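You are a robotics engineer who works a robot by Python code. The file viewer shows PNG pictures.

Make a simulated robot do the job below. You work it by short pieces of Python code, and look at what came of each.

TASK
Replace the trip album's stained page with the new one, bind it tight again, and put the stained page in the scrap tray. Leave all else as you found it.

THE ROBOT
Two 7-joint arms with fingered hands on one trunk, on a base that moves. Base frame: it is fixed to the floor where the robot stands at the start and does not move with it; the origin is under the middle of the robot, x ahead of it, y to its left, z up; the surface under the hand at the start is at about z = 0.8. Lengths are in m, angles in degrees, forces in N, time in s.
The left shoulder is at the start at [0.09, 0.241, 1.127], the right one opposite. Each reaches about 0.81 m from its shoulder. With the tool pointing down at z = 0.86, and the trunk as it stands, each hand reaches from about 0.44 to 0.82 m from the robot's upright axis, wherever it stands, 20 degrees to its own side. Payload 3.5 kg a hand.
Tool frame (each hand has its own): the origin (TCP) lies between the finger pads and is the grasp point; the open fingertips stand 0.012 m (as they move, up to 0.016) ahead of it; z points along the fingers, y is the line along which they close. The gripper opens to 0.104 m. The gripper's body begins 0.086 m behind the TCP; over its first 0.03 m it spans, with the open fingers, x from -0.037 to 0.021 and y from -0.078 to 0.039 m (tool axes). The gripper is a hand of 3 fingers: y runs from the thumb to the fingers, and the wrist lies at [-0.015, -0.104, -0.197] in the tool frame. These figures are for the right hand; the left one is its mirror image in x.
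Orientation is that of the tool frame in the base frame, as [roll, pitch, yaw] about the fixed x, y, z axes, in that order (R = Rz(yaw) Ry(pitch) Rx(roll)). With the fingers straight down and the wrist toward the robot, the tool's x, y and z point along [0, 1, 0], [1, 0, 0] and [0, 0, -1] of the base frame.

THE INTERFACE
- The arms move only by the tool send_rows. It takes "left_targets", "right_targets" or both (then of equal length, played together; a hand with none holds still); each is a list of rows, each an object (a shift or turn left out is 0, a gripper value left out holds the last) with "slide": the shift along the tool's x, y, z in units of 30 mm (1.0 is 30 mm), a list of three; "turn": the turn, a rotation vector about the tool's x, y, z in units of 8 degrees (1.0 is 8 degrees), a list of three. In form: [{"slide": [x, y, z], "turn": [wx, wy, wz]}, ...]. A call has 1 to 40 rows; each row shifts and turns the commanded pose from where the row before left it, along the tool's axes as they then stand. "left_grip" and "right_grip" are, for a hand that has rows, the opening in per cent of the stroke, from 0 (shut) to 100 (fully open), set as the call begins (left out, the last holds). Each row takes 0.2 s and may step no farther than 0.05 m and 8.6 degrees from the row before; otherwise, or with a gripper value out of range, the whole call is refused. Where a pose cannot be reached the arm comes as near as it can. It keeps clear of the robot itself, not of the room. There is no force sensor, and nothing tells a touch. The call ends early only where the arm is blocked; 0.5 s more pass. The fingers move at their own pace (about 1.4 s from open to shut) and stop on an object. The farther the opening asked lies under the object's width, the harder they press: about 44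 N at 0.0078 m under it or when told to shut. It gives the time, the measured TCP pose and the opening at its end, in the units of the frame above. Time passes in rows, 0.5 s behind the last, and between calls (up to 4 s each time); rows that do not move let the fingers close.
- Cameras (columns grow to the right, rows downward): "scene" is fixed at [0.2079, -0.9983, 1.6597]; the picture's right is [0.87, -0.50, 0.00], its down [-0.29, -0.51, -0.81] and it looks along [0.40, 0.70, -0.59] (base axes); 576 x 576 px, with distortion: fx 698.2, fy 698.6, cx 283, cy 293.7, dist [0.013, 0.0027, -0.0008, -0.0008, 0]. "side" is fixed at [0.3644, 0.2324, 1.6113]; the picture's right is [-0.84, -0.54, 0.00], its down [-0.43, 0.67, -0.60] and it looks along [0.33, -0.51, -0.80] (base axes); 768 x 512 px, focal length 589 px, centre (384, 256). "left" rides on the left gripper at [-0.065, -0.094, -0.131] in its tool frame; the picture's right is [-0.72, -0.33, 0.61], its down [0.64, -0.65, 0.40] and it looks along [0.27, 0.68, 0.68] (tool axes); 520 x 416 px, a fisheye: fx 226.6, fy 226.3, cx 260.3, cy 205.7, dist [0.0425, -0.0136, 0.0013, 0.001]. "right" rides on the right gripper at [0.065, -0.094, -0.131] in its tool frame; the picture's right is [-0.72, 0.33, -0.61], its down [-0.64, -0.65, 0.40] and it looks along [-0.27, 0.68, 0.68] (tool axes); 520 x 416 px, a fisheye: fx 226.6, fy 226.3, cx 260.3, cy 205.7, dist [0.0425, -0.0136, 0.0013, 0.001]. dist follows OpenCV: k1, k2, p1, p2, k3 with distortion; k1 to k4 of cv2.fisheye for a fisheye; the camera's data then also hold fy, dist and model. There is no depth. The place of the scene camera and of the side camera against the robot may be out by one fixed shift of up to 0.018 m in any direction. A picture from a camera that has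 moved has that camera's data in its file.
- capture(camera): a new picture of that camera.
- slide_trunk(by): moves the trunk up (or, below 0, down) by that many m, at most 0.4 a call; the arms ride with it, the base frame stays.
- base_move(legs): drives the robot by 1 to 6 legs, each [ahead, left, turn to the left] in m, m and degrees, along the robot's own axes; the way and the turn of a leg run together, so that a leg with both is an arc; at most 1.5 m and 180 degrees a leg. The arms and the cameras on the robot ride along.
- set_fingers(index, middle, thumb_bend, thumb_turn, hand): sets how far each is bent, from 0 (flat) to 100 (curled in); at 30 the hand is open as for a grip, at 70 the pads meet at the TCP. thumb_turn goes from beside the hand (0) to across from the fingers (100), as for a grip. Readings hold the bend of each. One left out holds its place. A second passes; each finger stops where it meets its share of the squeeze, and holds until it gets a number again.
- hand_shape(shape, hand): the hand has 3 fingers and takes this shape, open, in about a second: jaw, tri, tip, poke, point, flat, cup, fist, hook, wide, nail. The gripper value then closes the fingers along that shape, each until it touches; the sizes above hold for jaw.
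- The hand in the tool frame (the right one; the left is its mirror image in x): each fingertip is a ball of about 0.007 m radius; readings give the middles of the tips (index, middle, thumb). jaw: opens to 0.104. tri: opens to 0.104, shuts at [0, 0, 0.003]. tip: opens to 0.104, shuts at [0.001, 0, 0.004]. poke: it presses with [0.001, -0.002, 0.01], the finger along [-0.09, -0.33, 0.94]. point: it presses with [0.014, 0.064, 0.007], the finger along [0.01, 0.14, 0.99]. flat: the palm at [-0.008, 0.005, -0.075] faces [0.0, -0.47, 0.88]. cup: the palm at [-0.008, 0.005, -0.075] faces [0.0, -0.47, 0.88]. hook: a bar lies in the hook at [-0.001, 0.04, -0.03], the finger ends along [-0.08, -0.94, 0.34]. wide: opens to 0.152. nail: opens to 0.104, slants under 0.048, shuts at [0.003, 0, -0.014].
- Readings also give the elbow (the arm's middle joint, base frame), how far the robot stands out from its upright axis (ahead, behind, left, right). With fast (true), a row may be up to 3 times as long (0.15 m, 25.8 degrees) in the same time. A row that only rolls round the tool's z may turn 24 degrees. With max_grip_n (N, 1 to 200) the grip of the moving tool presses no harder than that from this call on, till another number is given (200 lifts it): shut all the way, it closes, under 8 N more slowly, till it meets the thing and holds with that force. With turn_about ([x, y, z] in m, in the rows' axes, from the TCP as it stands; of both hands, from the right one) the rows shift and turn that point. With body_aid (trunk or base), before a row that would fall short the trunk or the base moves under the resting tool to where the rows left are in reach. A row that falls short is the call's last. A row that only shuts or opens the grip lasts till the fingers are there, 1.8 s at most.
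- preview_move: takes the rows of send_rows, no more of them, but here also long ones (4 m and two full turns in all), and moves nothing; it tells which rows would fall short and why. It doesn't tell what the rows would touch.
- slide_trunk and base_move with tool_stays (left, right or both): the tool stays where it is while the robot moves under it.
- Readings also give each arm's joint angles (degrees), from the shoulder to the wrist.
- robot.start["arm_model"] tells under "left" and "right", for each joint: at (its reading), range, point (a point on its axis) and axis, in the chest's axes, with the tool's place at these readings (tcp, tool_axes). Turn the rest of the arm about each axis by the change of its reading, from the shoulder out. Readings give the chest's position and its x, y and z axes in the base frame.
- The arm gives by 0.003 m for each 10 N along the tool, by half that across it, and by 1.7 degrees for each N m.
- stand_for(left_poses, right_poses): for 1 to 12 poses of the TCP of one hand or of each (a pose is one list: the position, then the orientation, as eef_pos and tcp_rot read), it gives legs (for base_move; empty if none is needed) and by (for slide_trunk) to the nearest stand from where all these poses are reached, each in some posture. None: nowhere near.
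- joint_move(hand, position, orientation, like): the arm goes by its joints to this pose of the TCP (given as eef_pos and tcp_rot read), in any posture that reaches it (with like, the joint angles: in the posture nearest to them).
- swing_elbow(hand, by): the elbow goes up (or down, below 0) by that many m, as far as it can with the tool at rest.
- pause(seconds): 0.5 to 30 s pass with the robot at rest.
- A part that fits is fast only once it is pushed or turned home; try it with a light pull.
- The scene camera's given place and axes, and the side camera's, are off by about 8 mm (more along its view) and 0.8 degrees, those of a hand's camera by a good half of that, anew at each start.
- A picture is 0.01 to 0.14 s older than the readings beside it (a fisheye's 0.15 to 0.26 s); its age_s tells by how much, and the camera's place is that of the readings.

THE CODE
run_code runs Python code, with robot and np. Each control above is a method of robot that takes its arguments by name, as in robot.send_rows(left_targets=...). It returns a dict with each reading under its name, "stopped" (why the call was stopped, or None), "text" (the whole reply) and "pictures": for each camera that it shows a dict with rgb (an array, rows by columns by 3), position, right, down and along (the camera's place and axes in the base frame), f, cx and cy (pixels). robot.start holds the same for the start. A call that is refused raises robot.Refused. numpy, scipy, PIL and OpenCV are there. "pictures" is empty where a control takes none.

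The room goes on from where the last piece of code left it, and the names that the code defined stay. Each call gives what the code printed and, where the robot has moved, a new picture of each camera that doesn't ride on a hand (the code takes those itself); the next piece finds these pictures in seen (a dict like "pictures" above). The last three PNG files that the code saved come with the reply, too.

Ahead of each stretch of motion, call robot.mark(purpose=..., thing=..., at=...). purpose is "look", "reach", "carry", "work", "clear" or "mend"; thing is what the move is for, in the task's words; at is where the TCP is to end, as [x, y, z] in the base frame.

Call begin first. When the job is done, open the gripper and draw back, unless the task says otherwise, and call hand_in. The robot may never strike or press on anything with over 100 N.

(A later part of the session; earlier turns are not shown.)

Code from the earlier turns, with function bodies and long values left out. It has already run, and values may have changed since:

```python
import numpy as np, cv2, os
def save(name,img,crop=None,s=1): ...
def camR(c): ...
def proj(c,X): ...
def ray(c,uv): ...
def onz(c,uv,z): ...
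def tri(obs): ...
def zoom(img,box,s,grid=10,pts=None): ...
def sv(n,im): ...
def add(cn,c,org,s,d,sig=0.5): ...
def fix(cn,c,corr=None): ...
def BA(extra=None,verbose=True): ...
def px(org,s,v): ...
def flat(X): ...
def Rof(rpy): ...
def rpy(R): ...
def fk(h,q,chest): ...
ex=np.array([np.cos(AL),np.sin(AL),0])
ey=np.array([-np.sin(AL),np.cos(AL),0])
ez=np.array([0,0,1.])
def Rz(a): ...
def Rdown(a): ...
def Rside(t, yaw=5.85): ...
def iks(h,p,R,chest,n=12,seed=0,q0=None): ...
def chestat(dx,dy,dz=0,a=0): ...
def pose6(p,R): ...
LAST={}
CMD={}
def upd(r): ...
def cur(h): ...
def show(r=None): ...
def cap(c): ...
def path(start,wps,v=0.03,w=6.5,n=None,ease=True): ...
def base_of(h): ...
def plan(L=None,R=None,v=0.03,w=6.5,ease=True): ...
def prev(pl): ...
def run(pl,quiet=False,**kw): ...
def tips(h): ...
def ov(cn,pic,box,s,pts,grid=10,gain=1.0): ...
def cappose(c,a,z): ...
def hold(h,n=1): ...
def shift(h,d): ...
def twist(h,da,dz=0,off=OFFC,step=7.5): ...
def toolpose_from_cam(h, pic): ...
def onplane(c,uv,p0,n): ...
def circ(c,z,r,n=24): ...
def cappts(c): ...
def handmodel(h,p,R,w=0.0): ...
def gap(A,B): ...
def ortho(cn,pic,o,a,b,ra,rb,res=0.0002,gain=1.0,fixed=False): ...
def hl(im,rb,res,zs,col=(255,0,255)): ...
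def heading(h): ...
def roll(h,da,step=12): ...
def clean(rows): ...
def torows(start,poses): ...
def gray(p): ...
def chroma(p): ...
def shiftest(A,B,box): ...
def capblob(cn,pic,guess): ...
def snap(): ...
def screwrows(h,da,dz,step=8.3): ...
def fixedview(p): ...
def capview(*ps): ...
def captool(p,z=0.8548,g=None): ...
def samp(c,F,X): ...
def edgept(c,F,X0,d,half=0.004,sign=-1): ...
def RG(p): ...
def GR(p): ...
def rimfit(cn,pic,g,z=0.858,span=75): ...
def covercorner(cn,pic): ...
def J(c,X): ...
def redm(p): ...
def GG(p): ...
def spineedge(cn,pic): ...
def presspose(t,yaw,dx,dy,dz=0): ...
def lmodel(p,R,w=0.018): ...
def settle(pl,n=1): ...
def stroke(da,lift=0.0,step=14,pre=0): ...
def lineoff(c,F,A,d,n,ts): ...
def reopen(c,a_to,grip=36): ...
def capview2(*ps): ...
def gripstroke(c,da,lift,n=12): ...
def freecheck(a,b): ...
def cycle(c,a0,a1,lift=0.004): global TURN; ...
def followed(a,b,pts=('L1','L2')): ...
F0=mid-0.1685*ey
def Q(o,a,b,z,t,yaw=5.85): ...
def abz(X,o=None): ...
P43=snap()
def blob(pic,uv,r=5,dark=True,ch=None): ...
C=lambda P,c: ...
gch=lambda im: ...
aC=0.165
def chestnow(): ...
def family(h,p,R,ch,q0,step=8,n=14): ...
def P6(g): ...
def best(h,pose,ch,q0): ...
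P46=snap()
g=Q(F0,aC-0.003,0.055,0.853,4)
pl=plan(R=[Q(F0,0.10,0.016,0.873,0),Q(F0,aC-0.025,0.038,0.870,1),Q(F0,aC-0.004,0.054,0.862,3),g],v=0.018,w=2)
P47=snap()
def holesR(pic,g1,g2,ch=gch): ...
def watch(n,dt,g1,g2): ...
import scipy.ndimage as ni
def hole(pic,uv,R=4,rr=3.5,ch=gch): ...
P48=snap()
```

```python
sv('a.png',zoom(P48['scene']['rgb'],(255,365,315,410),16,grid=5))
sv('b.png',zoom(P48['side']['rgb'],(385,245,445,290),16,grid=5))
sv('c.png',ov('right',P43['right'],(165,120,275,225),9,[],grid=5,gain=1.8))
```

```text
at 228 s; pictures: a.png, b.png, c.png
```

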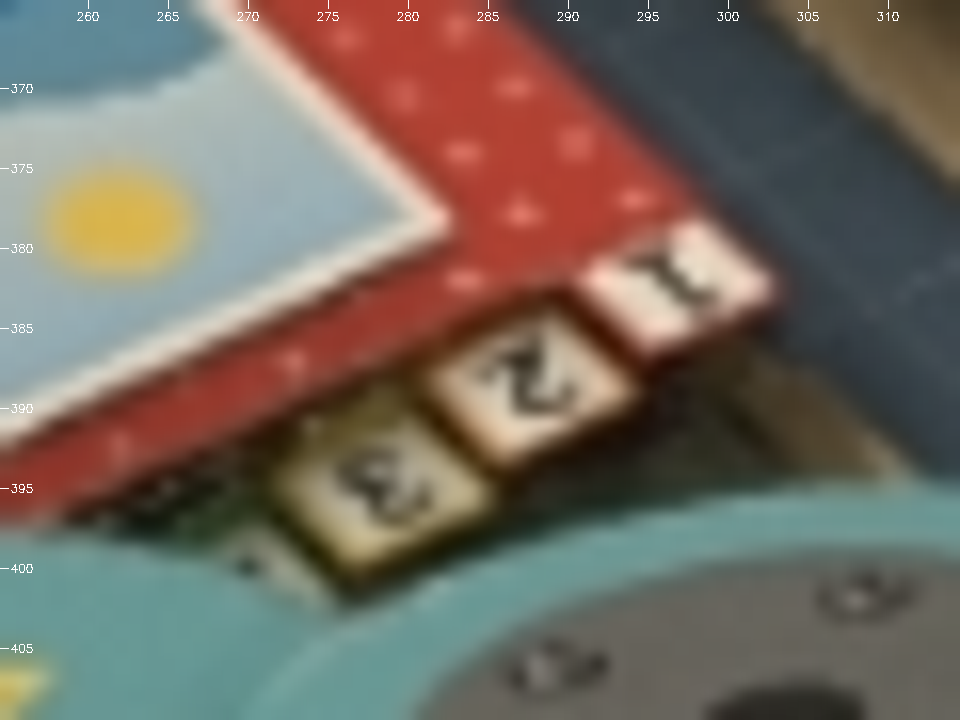

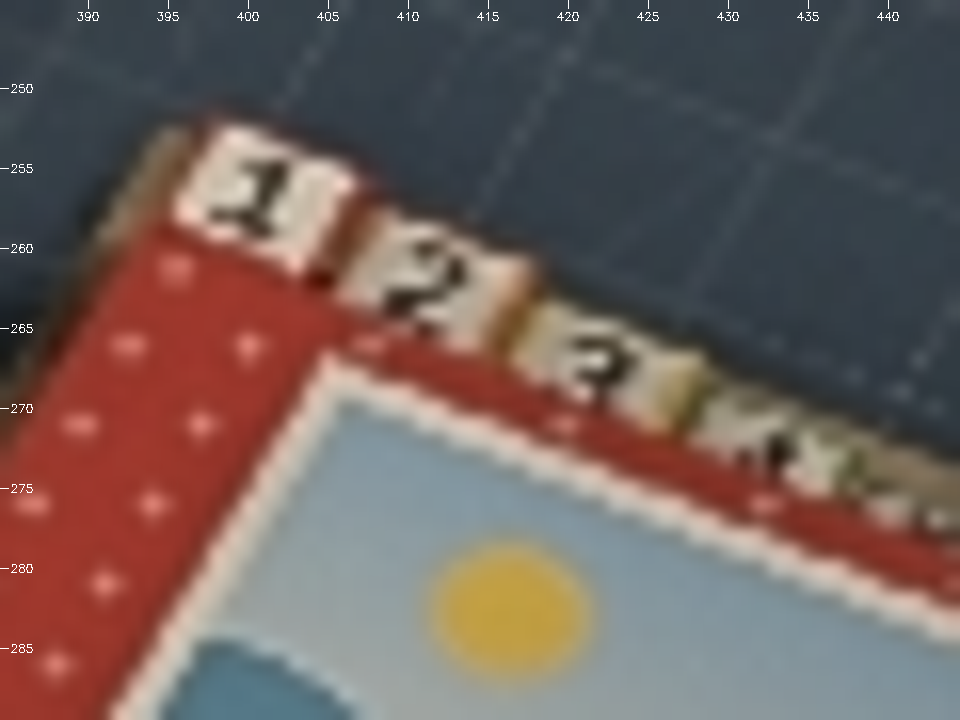

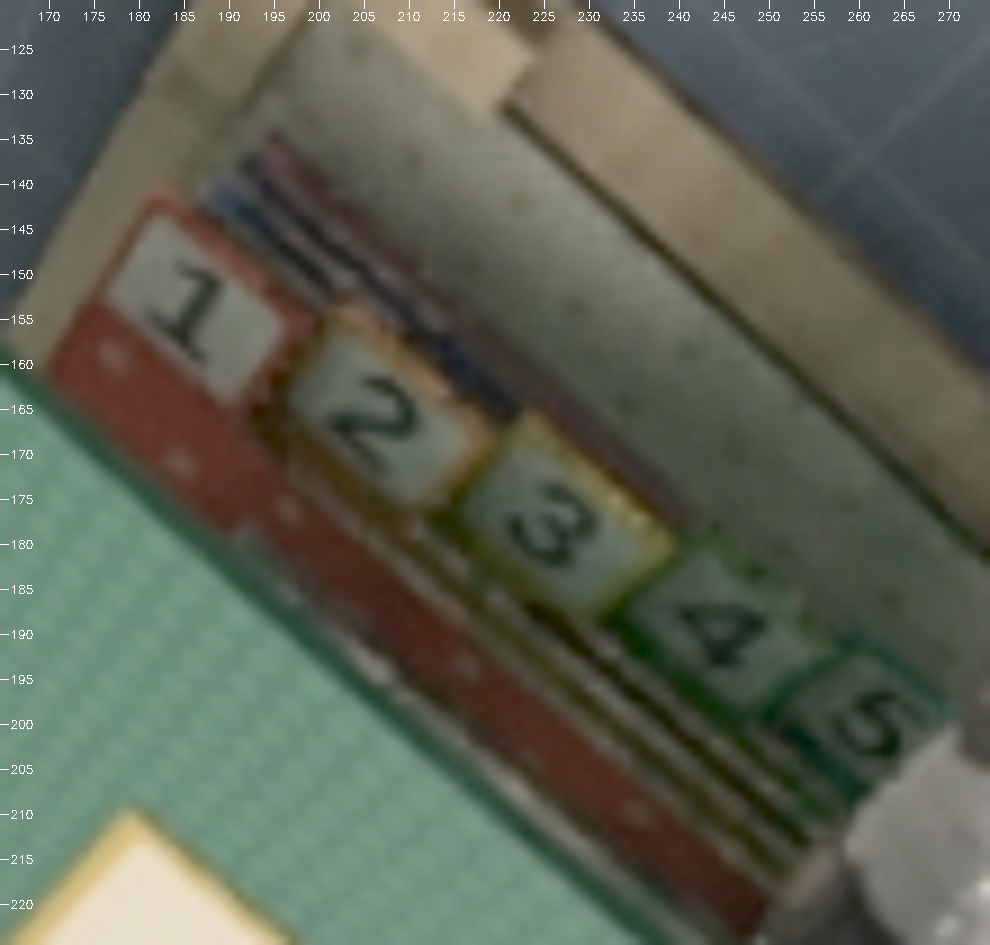

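```python
sc=lambda v:(C(P48,'scene'),px((255,365),16,v)); sd=lambda v:(C(P48,'side'),px((385,245),16,v)); rt=lambda v:(C(P43,'right'),px((165,120),9,v))
T={'lab1 far-tip':[sc((778,287)),sd((222,122)),rt((160,210))],
'lab1 near-tip':[sc((652,355)),sd((358,176)),rt((286,326))],
'lab1 far-root':[sc((700,217)),sd((170,220)),rt((100,295))],
'lab1 near-root':[sc((578,280)),sd((306,274)),rt((228,408))],
'lab2 near-tip':[sc((505,466)),sd((522,262)),rt((472,437))],
'lab2 far-tip':[sc((635,393)),sd((385,210)),rt((338,330))],
'lab3 near-tip':[sc((357,577)),sd((690,358)),rt((662,548))],
'lab3 far-tip':[sc((492,500)),sd((548,302)),rt((520,442))],
'd1':[sc((672,280)),sd((256,198)),rt((186,308))],
'd2':[sc((530,388)),sd((428,280)),rt((380,422))],
'd3':[sc((383,490)),sd((598,372)),rt((553,528))],
'photo':[sc((455,222)),sd((327,355))],
'dot':[sc((633,199)),sd((177,267)),rt((112,355))],
'dot2':[sc((464,280)),sd((370,344)),rt((290,508))],
}
for k,o in T.items():
    X,res=tri(o); print(k,abz(X),res)
for k,v in {'tab1 far tip':(155,190),'tab1 near tip':(315,320),'tab2 far tip':(345,298),'tab2 near':(505,425),'tab3 far':(525,408),'tab3 near':(685,545)}.items():
    z={'1':0.836,'2':0.832,'3':0.828}[k[3]]; print(k,abz(onz(*rt(v),z)))
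print('jig blk',abz(onz(*rt((490,112)),0.812)),abz(onz(*rt((535,60)),0.812)))
sv('a.png',ov('scene',P46['scene'],(210,370,320,450),9,[],grid=5,gain=1.5))
sv('b.png',ov('scene',P48['scene'],(165,320,265,385),10,[],grid=5,gain=1.2))
sv('c.png',ov('left',P48['left'],(235,130,365,270),7,[],grid=5,gain=1.3))
```

```text
lab1 far-tip [[ 73.3   6.1 838.4]] [[-0.6, 0.0], [0.6, 0.1], [-1.7, -1.7]]
lab1 near-tip [[ 57.6   5.9 838.2]] [[-0.3, -0.4], [0.7, 0.2], [-0.7, -1.6]]
lab1 far-root [[ 73.1  19.8 838.2]] [[-0.6, -0.1], [0.3, -0.1], [-0.8, -1.3]]
lab1 near-root [[ 57.3  19.6 838.1]] [[-0.5, -0.3], [0.5, 0.0], [-0.7, -1.5]]
lab2 near-tip [[ 38.7   5.1 833.6]] [[-0.1, -0.7], [0.8, 0.3], [-0.2, -1.5]]
lab2 far-tip [[ 54.5   5.7 834.4]] [[-0.7, -0.4], [0.6, -0.0], [-0.9, -2.1]]
lab3 near-tip [[ 19.3   4.6 828.6]] [[-0.2, -0.6], [0.9, 0.2], [-0.6, -1.7]]
lab3 far-tip [[ 35.7   5.2 829.8]] [[-0.8, -0.5], [0.6, -0.1], [-0.7, -2.2]]
d1 [[ 65.8  13.5 838.2]] [[-0.2, -0.2], [0.6, 0.2], [-0.9, -1.2]]
d2 [[ 46.2  12.  834.3]] [[-0.3, -0.2], [0.8, 0.2], [-1.2, -1.4]]
d3 [[ 27.3  11.6 830. ]] [[-0.2, -0.2], [0.5, 0.0], [-0.7, -1.0]]
photo [[ 50.4  30.6 841.2]] [[0.2, -0.1], [0.2, 0.2]]
dot [[ 69.1  25.5 838.5]] [[-0.2, -0.1], [0.6, 0.2], [-1.1, -1.0]]
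dot2 [[ 47.1  25.1 838.5]] [[-0.2, 0.0], [0.7, 0.2], [-1.3, -0.9]]
tab1 far tip [[ 73.3   7.4 836. ]]
tab1 near tip [[ 54.9   6.1 836. ]]
tab2 far tip [[ 54.4   5.7 832. ]]
tab2 near [[ 36.3   4.  832. ]]
tab3 far [[ 35.8   4.8 828. ]]
tab3 near [[ 16.6   4.  828. ]]
jig blk [[ 56.6  -4.6 812. ]] [[ 56.6 -12.6 812. ]]
at 228 s; pictures: a.png, b.png, c.png
```

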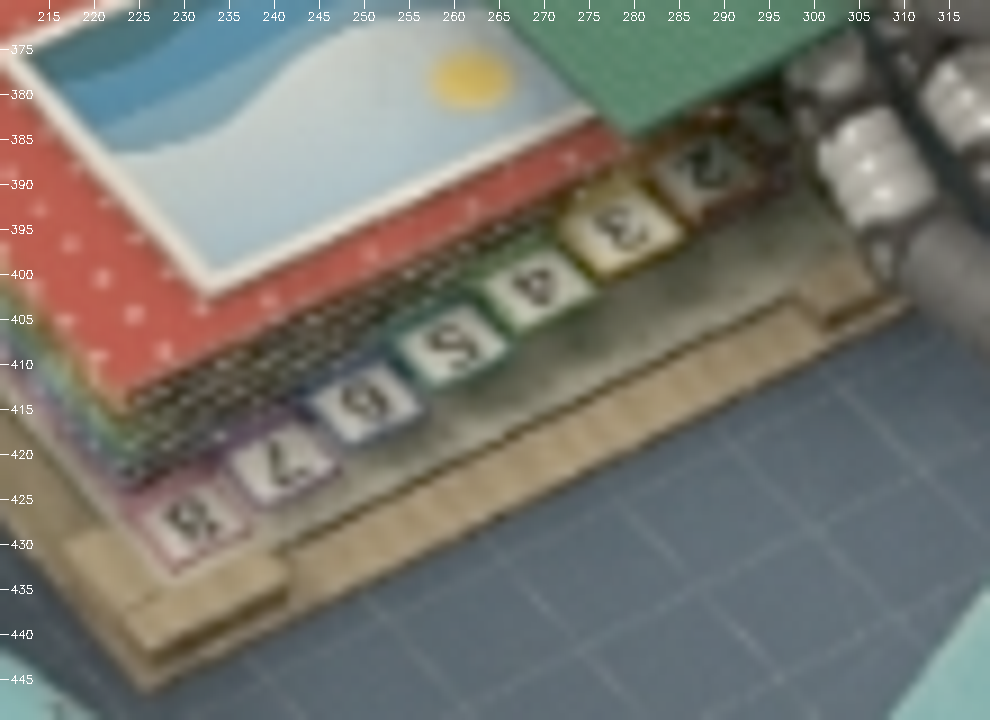

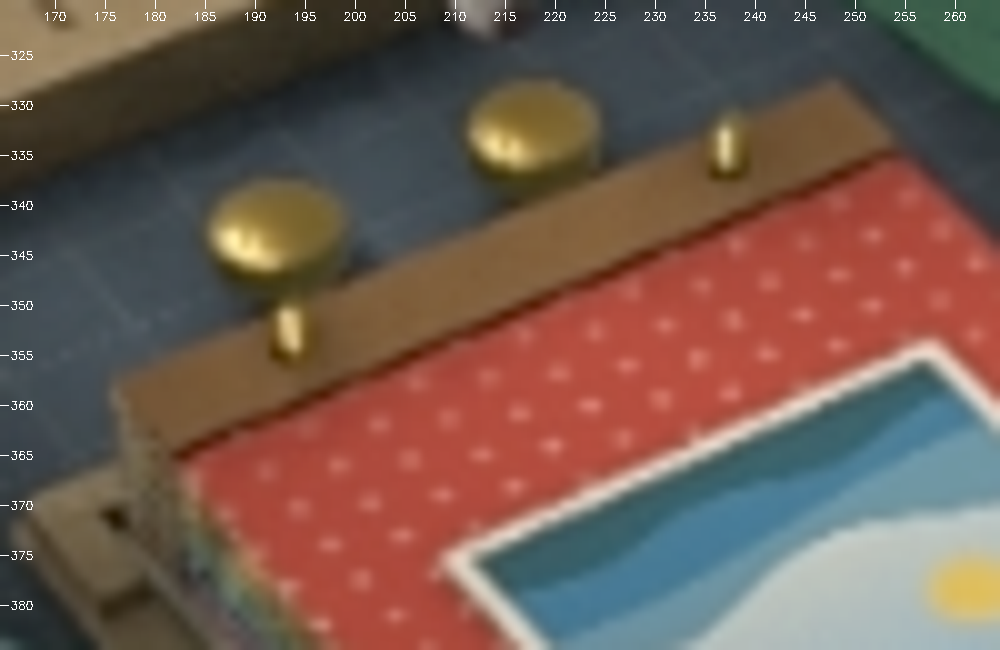

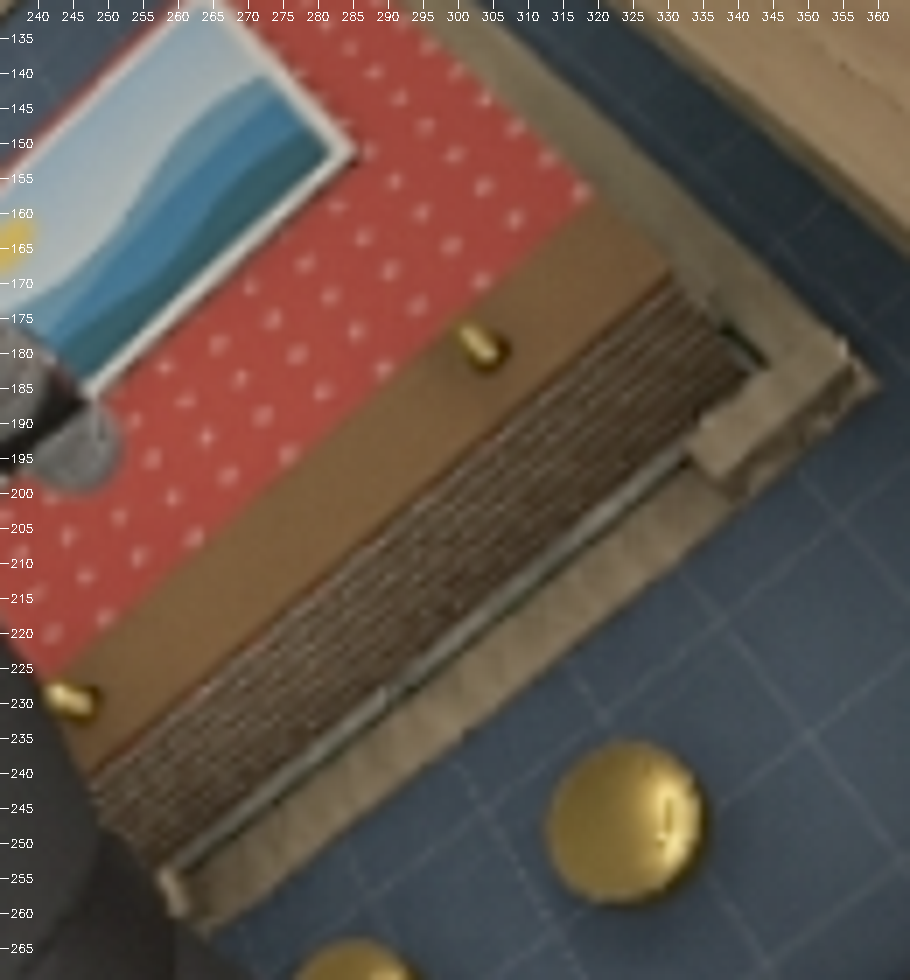

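```python
X,res=tri([rt((490,112)),(C(P46,'scene'),px((210,370),9,(795,288)))]); print('jig block',abz(X),res)
def Ft(a,b,z,t,w,yaw=5.85,x=-0.011):
    R=Rside(t,yaw); p=F0+a*ex+b*ey+z*ez-R@np.array([x,0.007+w/2,0.0045]); return (p,R)
g=Q(F0,0.162,0.060,0.8465,8.5)
robot.mark(purpose='carry',thing='album cover',at=g[0].tolist())
r=run(plan(R=[g],v=0.004,w=2))
w=0.027
pre=Ft(0.0485,-0.014,0.8255,33,w)
robot.mark(purpose='clear',thing='album cover',at=Ft(0.151,0.030,0.819,32,w)[0].tolist())
pl=plan(R=[Ft(0.151,0.0615,0.8225,18,w),Ft(0.151,0.061,0.8165,30,w),Ft(0.151,0.048,0.8165,32,w),Ft(0.149,0.030,0.819,32,w)],v=0.008,w=5)
r=run(pl,right_grip=26)
robot.mark(purpose='reach',thing='album pages above the stained page',at=pre[0].tolist())
pl=plan(R=[Ft(0.125,-0.003,0.828,33,w),Ft(0.08,-0.018,0.830,33,w),pre],v=0.025,w=5)
r=run(settle(pl,1))
P49=snap()
print(abz(tips('right')))
sv('a.png',ov('right',P49['right'],(150,140,340,320),5,[],grid=10,gain=1.4))
sv('b.png',zoom(P49['scene']['rgb'],(160,270,420,450),4))
sv('c.png',zoom(P49['side']['rgb'],(220,170,470,400),4))
```

```text
jig block [[ 56.7  -4.5 811.6]] [[0.1, -0.1], [-0.0, -0.1]]
right pos [ 0.7327 -0.2155  0.845 ] err mm [-0.8 -0.6 -1.5] deg [ 0.  -0.1  0.2] w 0.0 bend [70.0, 70.0, 71.0, 100.0] q [-28 118  46 100 149 -60 103]
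right pos [ 0.7328 -0.2384  0.8379] err mm [-1.  -0.5 -0.9] deg [-0.3  0.1  0.1] w 0.0278 bend [60.0, 58.0, 59.0, 100.0] q [-16 128  38 103 135 -66 118]
right pos [ 0.639  -0.292   0.8438] err mm [ 0.7 -0.4 -1.3] deg [-0.   0.2  0. ] w 0.0285 bend [60.0, 59.0, 59.0, 100.0] q [  5 105  26 122 123 -77 126]
left cam-cmd mm [ 1.8 -0.2 -0.2] [-0.01  0.05 -0.16] | right cam-cmd mm [ 1.3 -2.5 -1.7] [-0.07  0.3   0.03] | 
[[ 66.3 -14.7 824.3]
 [ 49.8 -15.2 823.7]
 [ 60.5   7.2 859.1]]
at 234 s; pictures: scene, side, a.png, b.png, c.png
```

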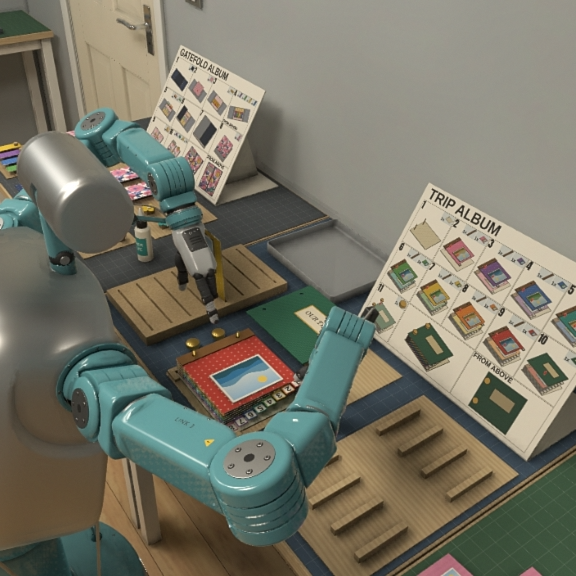

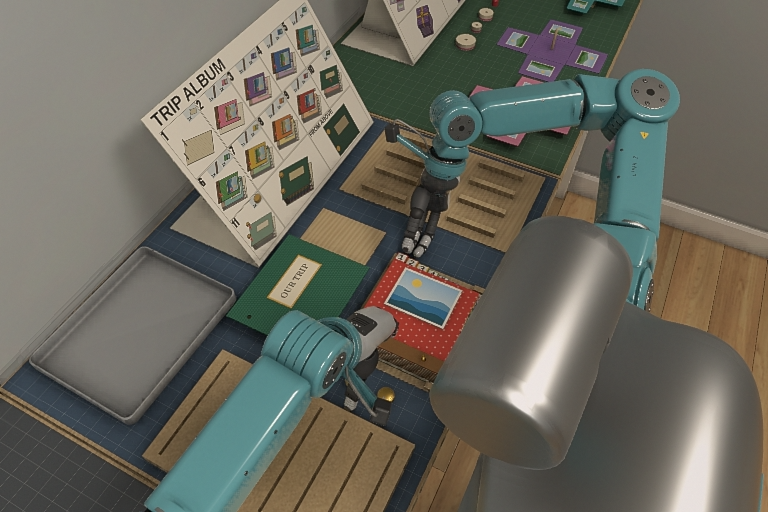

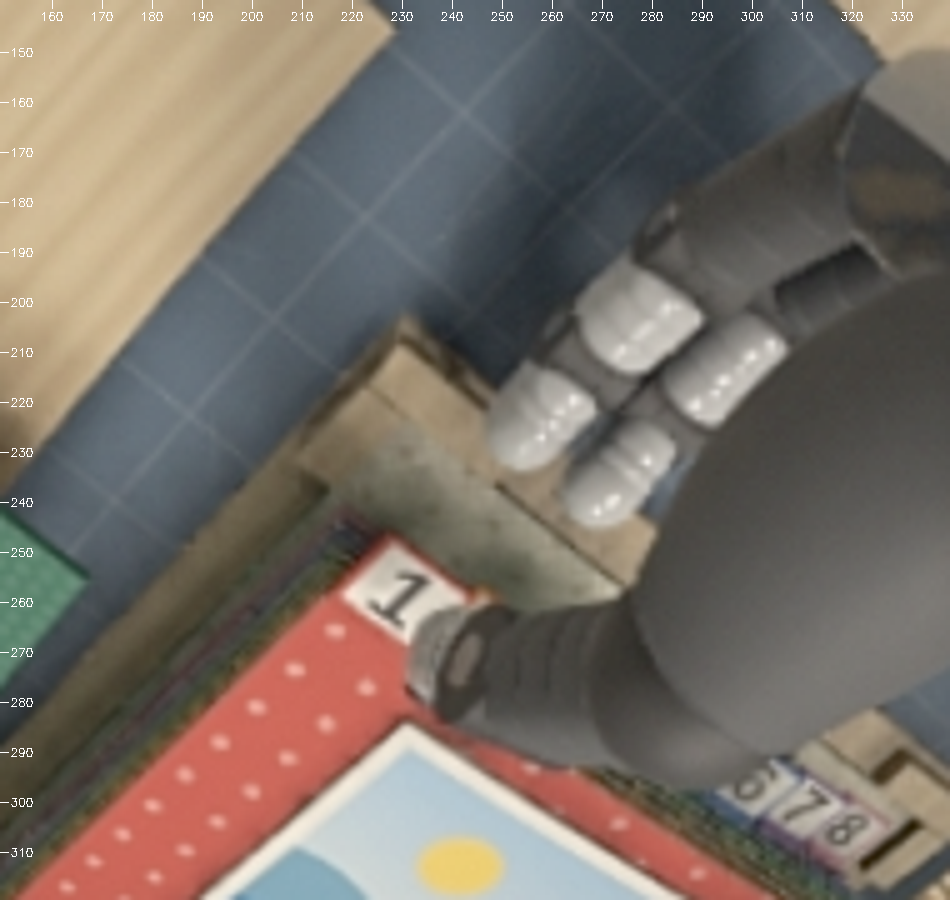

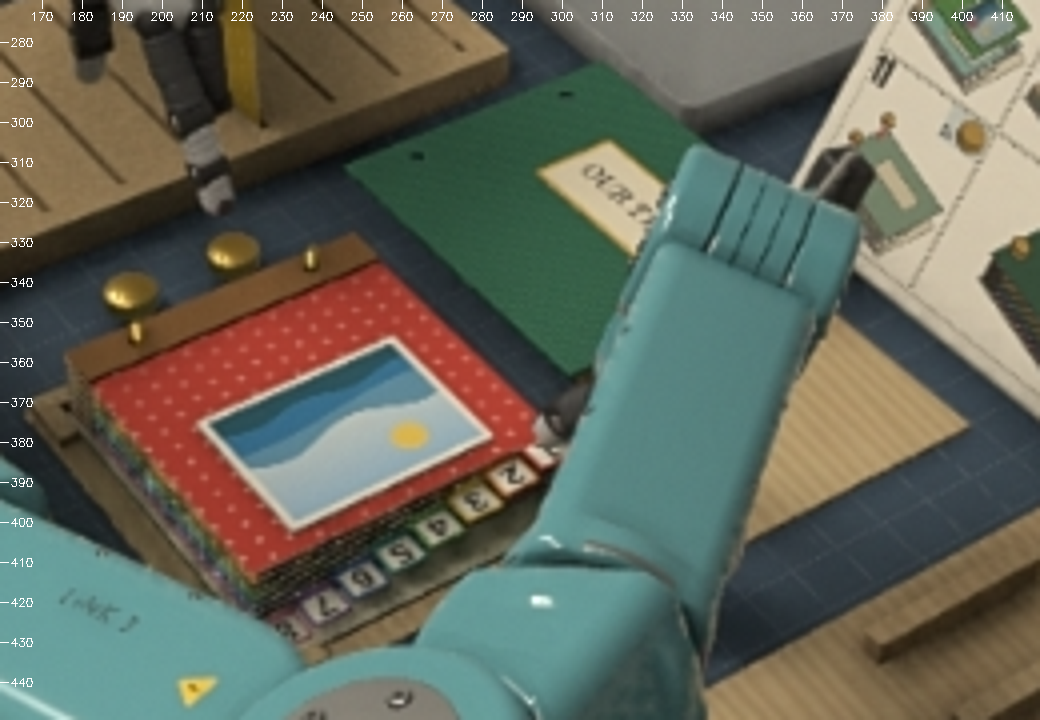

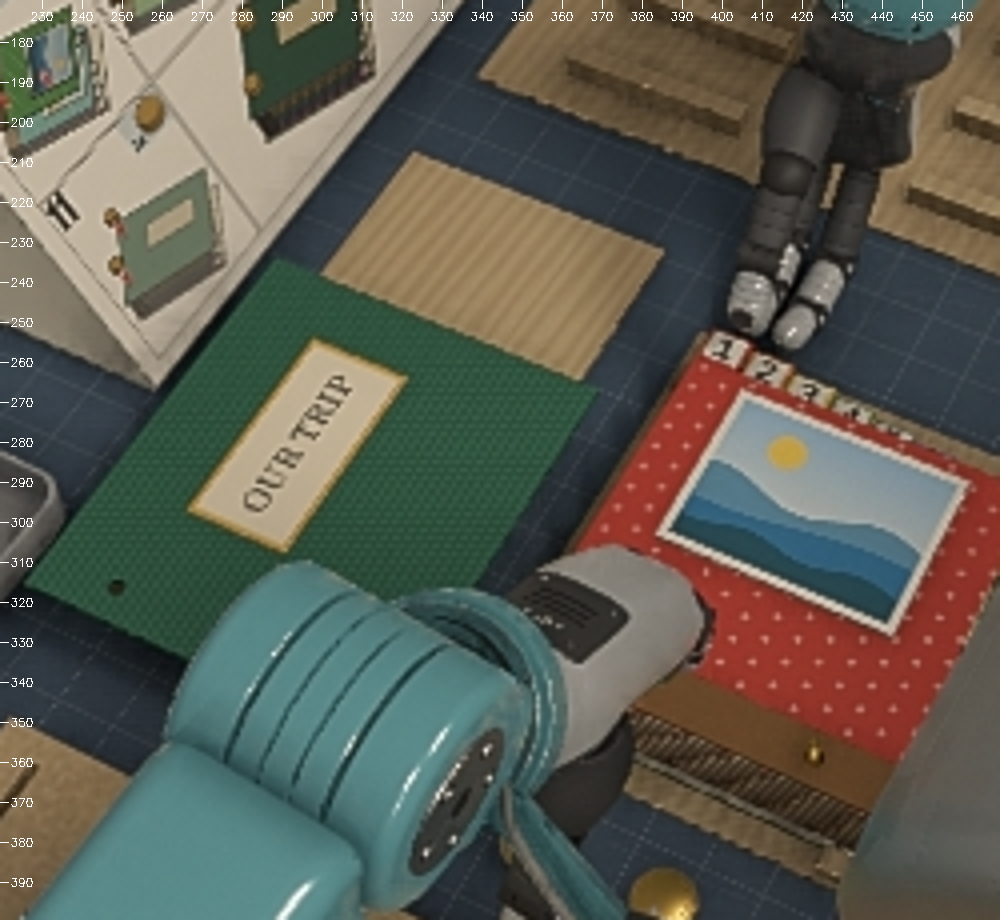

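```python
W=lambda a,b,z: F0+a/1000*ex+b/1000*ey+z/1000*ez
pts=[W(50.4,30.6,841.2),W(69.1,25.5,838.5),W(73.3,6.1,838.4),W(73.1,19.8,838.2),W(56.7,-4.5,811.6)]+list(tips('right'))
print(np.round(proj(C(P49,'right'),np.array(pts)),1))
sv('a.png',ov('right',P49['right'],(200,200,300,300),9,pts,grid=10,gain=1.4))
sv('b.png',ov('side',P49['side'],(385,220,455,280),12,pts,grid=10,gain=1.2))
for ob in [[('scene',(264,308.5))],[('scene',(301,293)),('side',(248.5,316))]]:
    o=[(C(P49,c),hole(P49[c],uv)) for c,uv in ob]; print(abz(tri(o)[0]) if len(o)>1 else abz(onz(*o[0],0.8285)))
for uv in[(289,234),(369,266.5),(225.5,315.5)]: print(abz(onz(C(P49,'side'),np.array(uv)-.3,0.829)))
```

```text
[[229.6 281.5]
 [216.6 263.8]
 [228.  245.9]
 [217.3 256.6]
 [251.  234.7]
 [251.6 226.5]
 [266.  237.6]
 [239.  270.8]]
[[139.7 225.  828.5]]
[[226.6 221.6 833. ]]
[[263.6  50.5 829. ]]
[[108.1  48.8 829. ]]
[[262.6 235.  829. ]]
at 234 s; pictures: a.png, b.png
```

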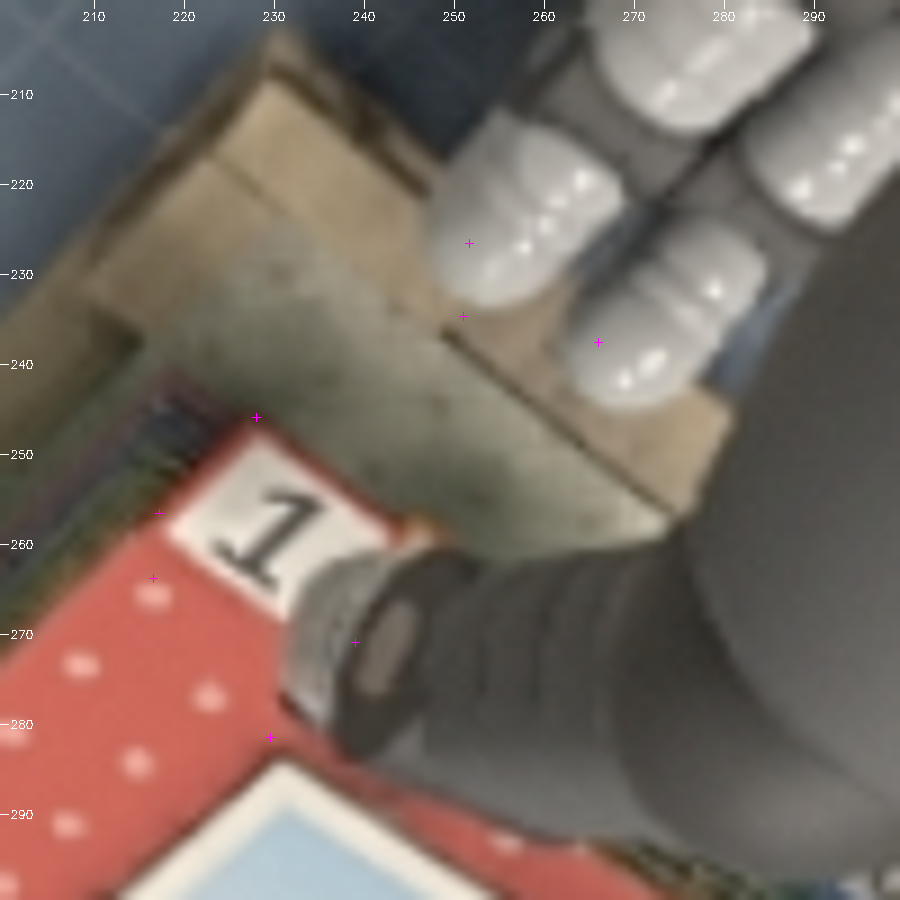

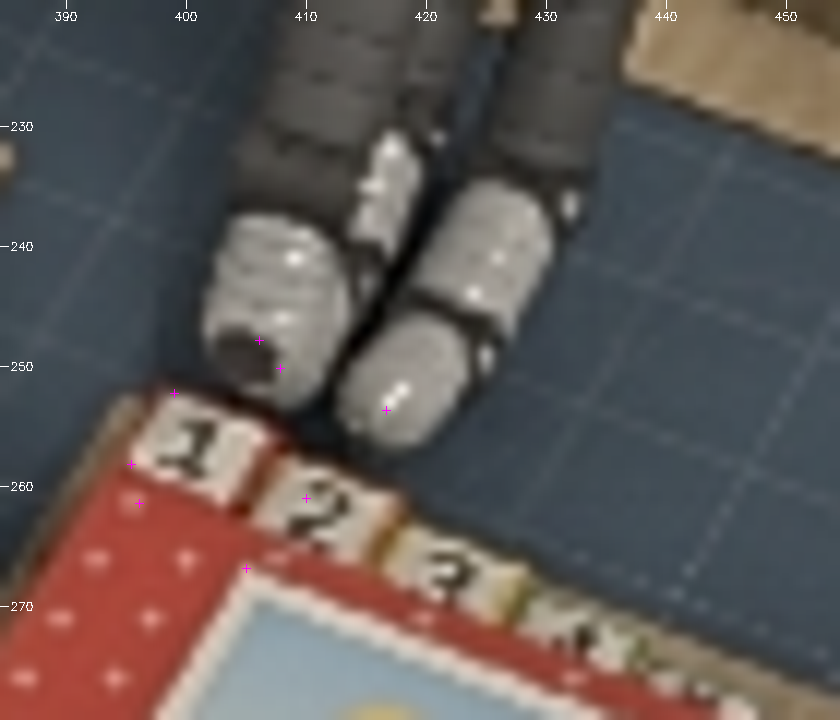

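```python
g=Ft(0.0475,0.0125,0.843,23,w)
robot.mark(purpose='reach',thing='album pages above the stained page',at=g[0].tolist())
pl=plan(R=[Ft(0.0478,0.002,0.8248,33,w),Ft(0.0478,0.0105,0.8252,33,w)],v=0.007,w=5)
pl2=path(pl['right'][-1],[Ft(0.0478,0.011,0.833,29,w),g],v=0.005,w=3)
r=run({'right':pl['right']+pl2+[g]})
P50=snap()
print(abz(tips('right')))
sv('a.png',ov('right',P50['right'],(110,140,360,370),4,[],grid=10,gain=1.4))
sv('b.png',zoom(P50['scene']['rgb'],(160,300,340,450),6))
sv('c.png',ov('left',P50['left'],(215,90,365,270),6,[],grid=10,gain=1.3))
```

```text
right pos [ 0.6356 -0.2705  0.8625] err mm [ 0.6 -1.6 -1.1] deg [-0.  -0.  -0.1] w 0.0281 bend [60.0, 59.0, 59.0, 100.0] q [  5 102  28 122 129 -74 123]
left cam-cmd mm [ 1.9 -0.2 -0.3] [-0.01  0.06 -0.16] | right cam-cmd mm [ 0.4 -3.5 -2. ] [-0.1   0.03  0.14] | 
[[ 65.1  10.5 842. ]
 [ 48.6  10.1 841.3]
 [ 59.3  26.  880.1]]
at 236 s; pictures: scene, side, a.png, b.png, c.png
```

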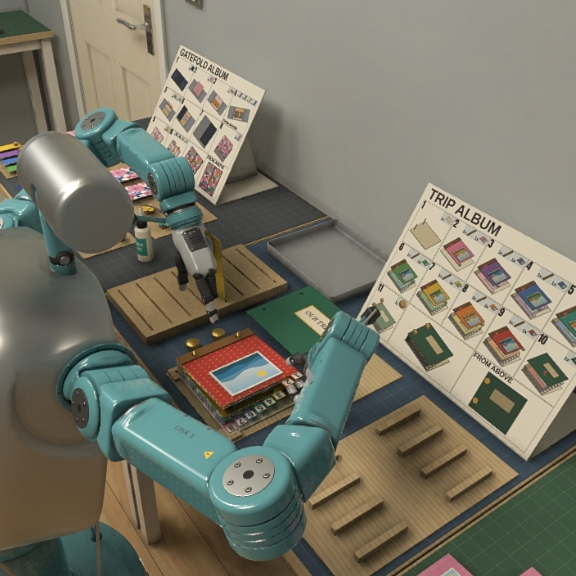

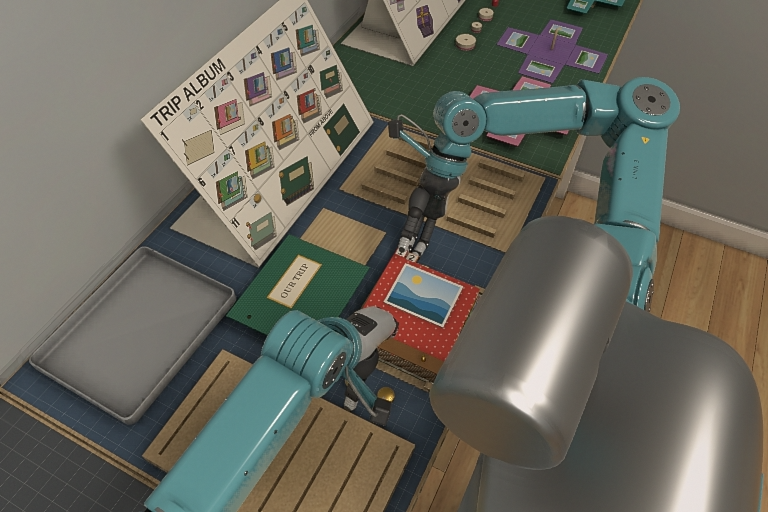

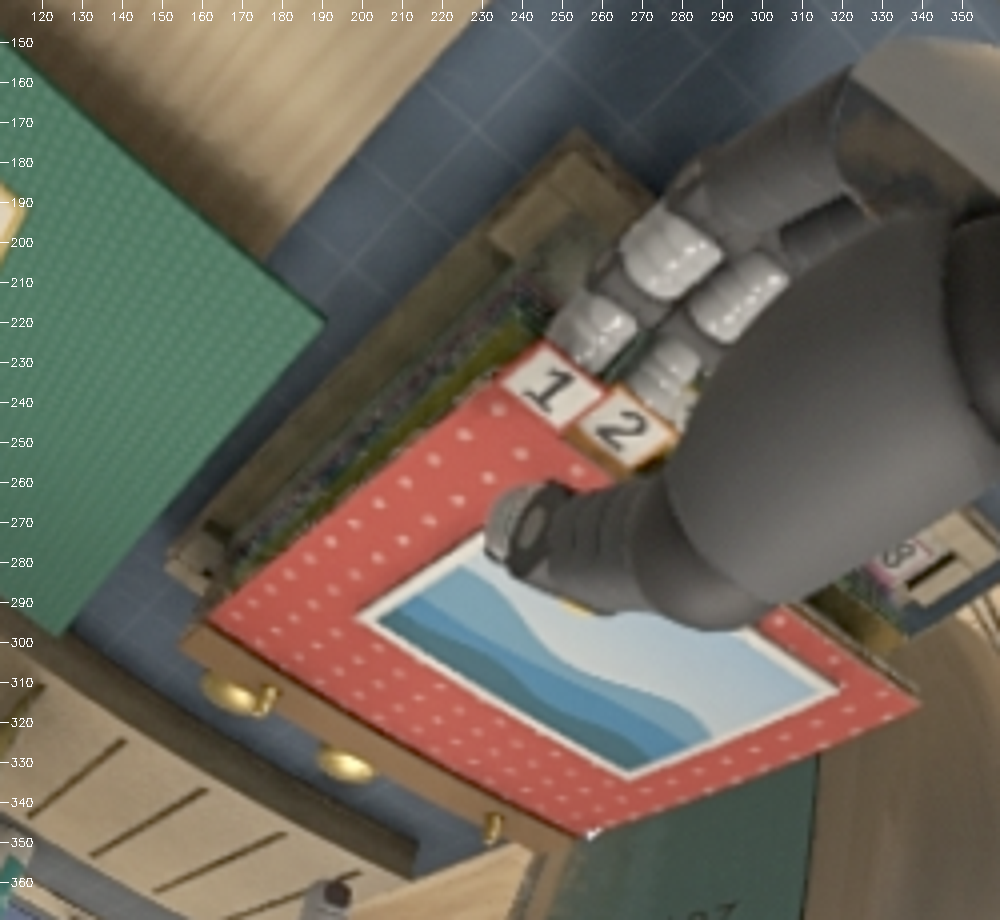

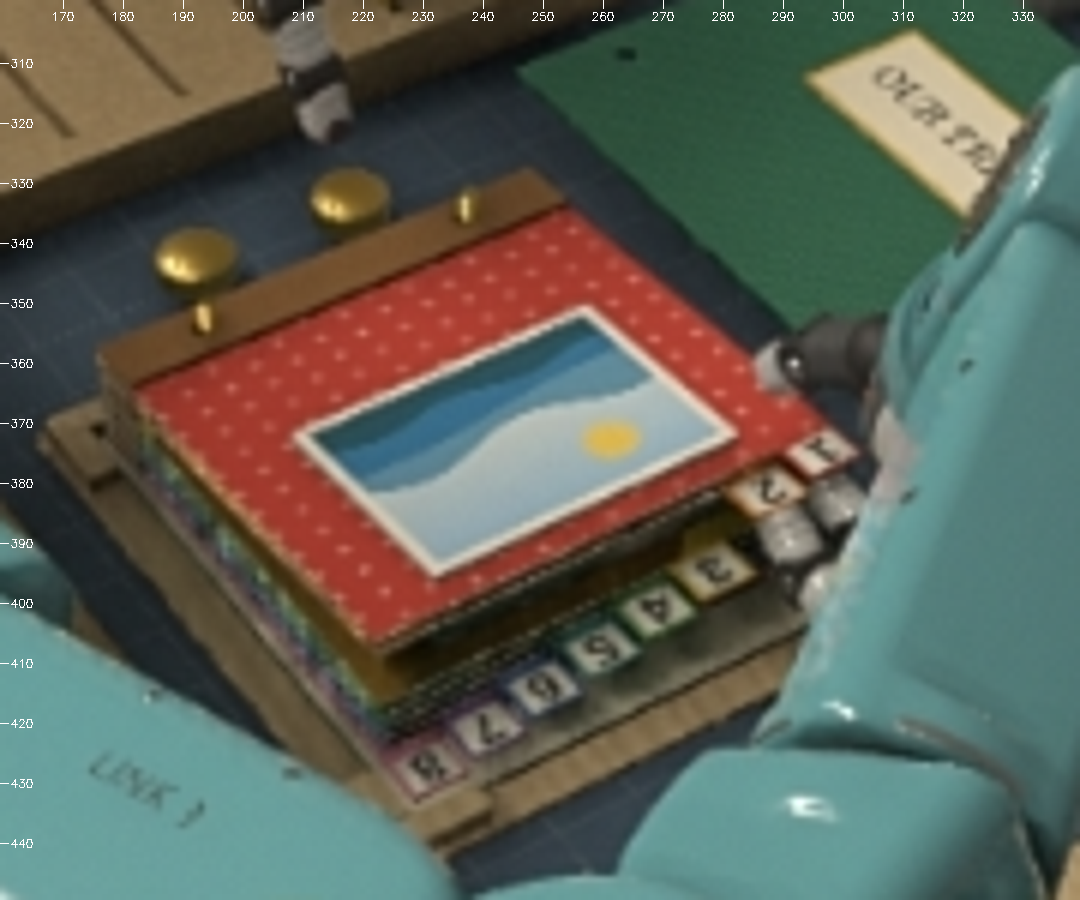

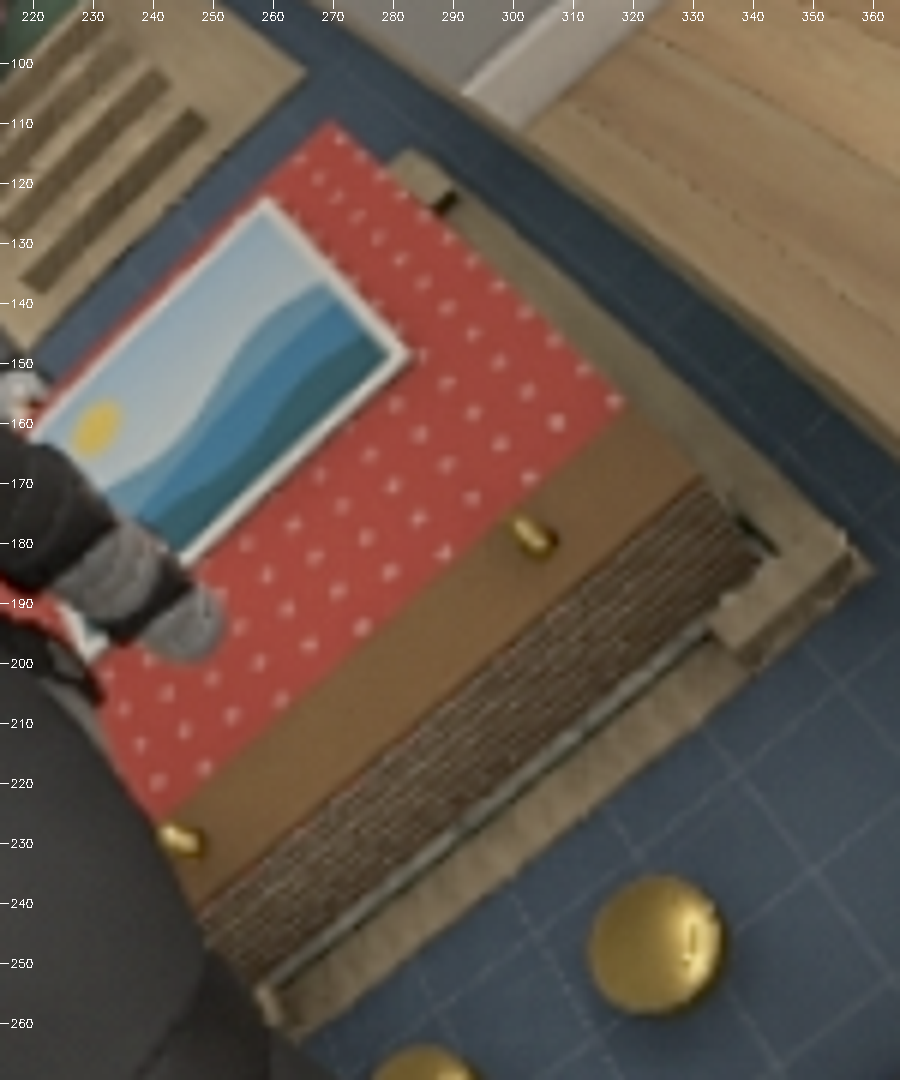

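```python
w2=0.0145
g=Ft(-0.009,0.0415,0.852,10,w2)
robot.mark(purpose='reach',thing='album pages above the stained page',at=g[0].tolist())
pl=plan(R=[Ft(0.042,0.027,0.8505,17,w2),Ft(0.016,0.037,0.8515,12,w2),g],v=0.011,w=3.5)
r=run(pl,right_grip=14)
print(abz(tips('right')))
r=run({'right':[g]*2},right_grip=0,max_grip_n=16)
P51=snap()
print(abz(tips('right')))
sv('a.png',ov('right',P51['right'],(110,140,360,370),4,[],grid=10,gain=1.4))
sv('b.png',zoom(P51['scene']['rgb'],(160,300,340,450),6))
sv('c.png',ov('left',P51['left'],(215,90,365,270),6,[],grid=10,gain=1.3))
```

```text
right pos [ 0.5759 -0.2534  0.8659] err mm [-0.5 -1.8 -0.9] deg [-0.4  0.1 -0.1] w 0.0119 bend [64.0, 64.0, 66.0, 100.0] q [  8  78  33 133 125 -83 132]
[[  7.1  38.7 850.3]
 [ -9.3  39.3 851.4]
 [  1.3  44.1 880.8]]
right pos [ 0.5777 -0.2527  0.8652] err mm [ 1.3 -1.1 -1.6] deg [-0.4  0.2 -0.1] w 0.006 bend [68.0, 68.0, 68.0, 100.0] q [  8  78  33 133 125 -83 132]
left cam-cmd mm [ 1.8 -0.2 -0.2] [-0.01  0.05 -0.17] | right cam-cmd mm [ 0.3 -2.8 -1.6] [-0.39  0.28 -0.06] | 
[[  9.9  40.7 855.2]
 [ -7.9  39.6 854.2]
 [  3.2  42.1 871.9]]
at 240 s; pictures: scene, side, a.png, b.png, c.png
```

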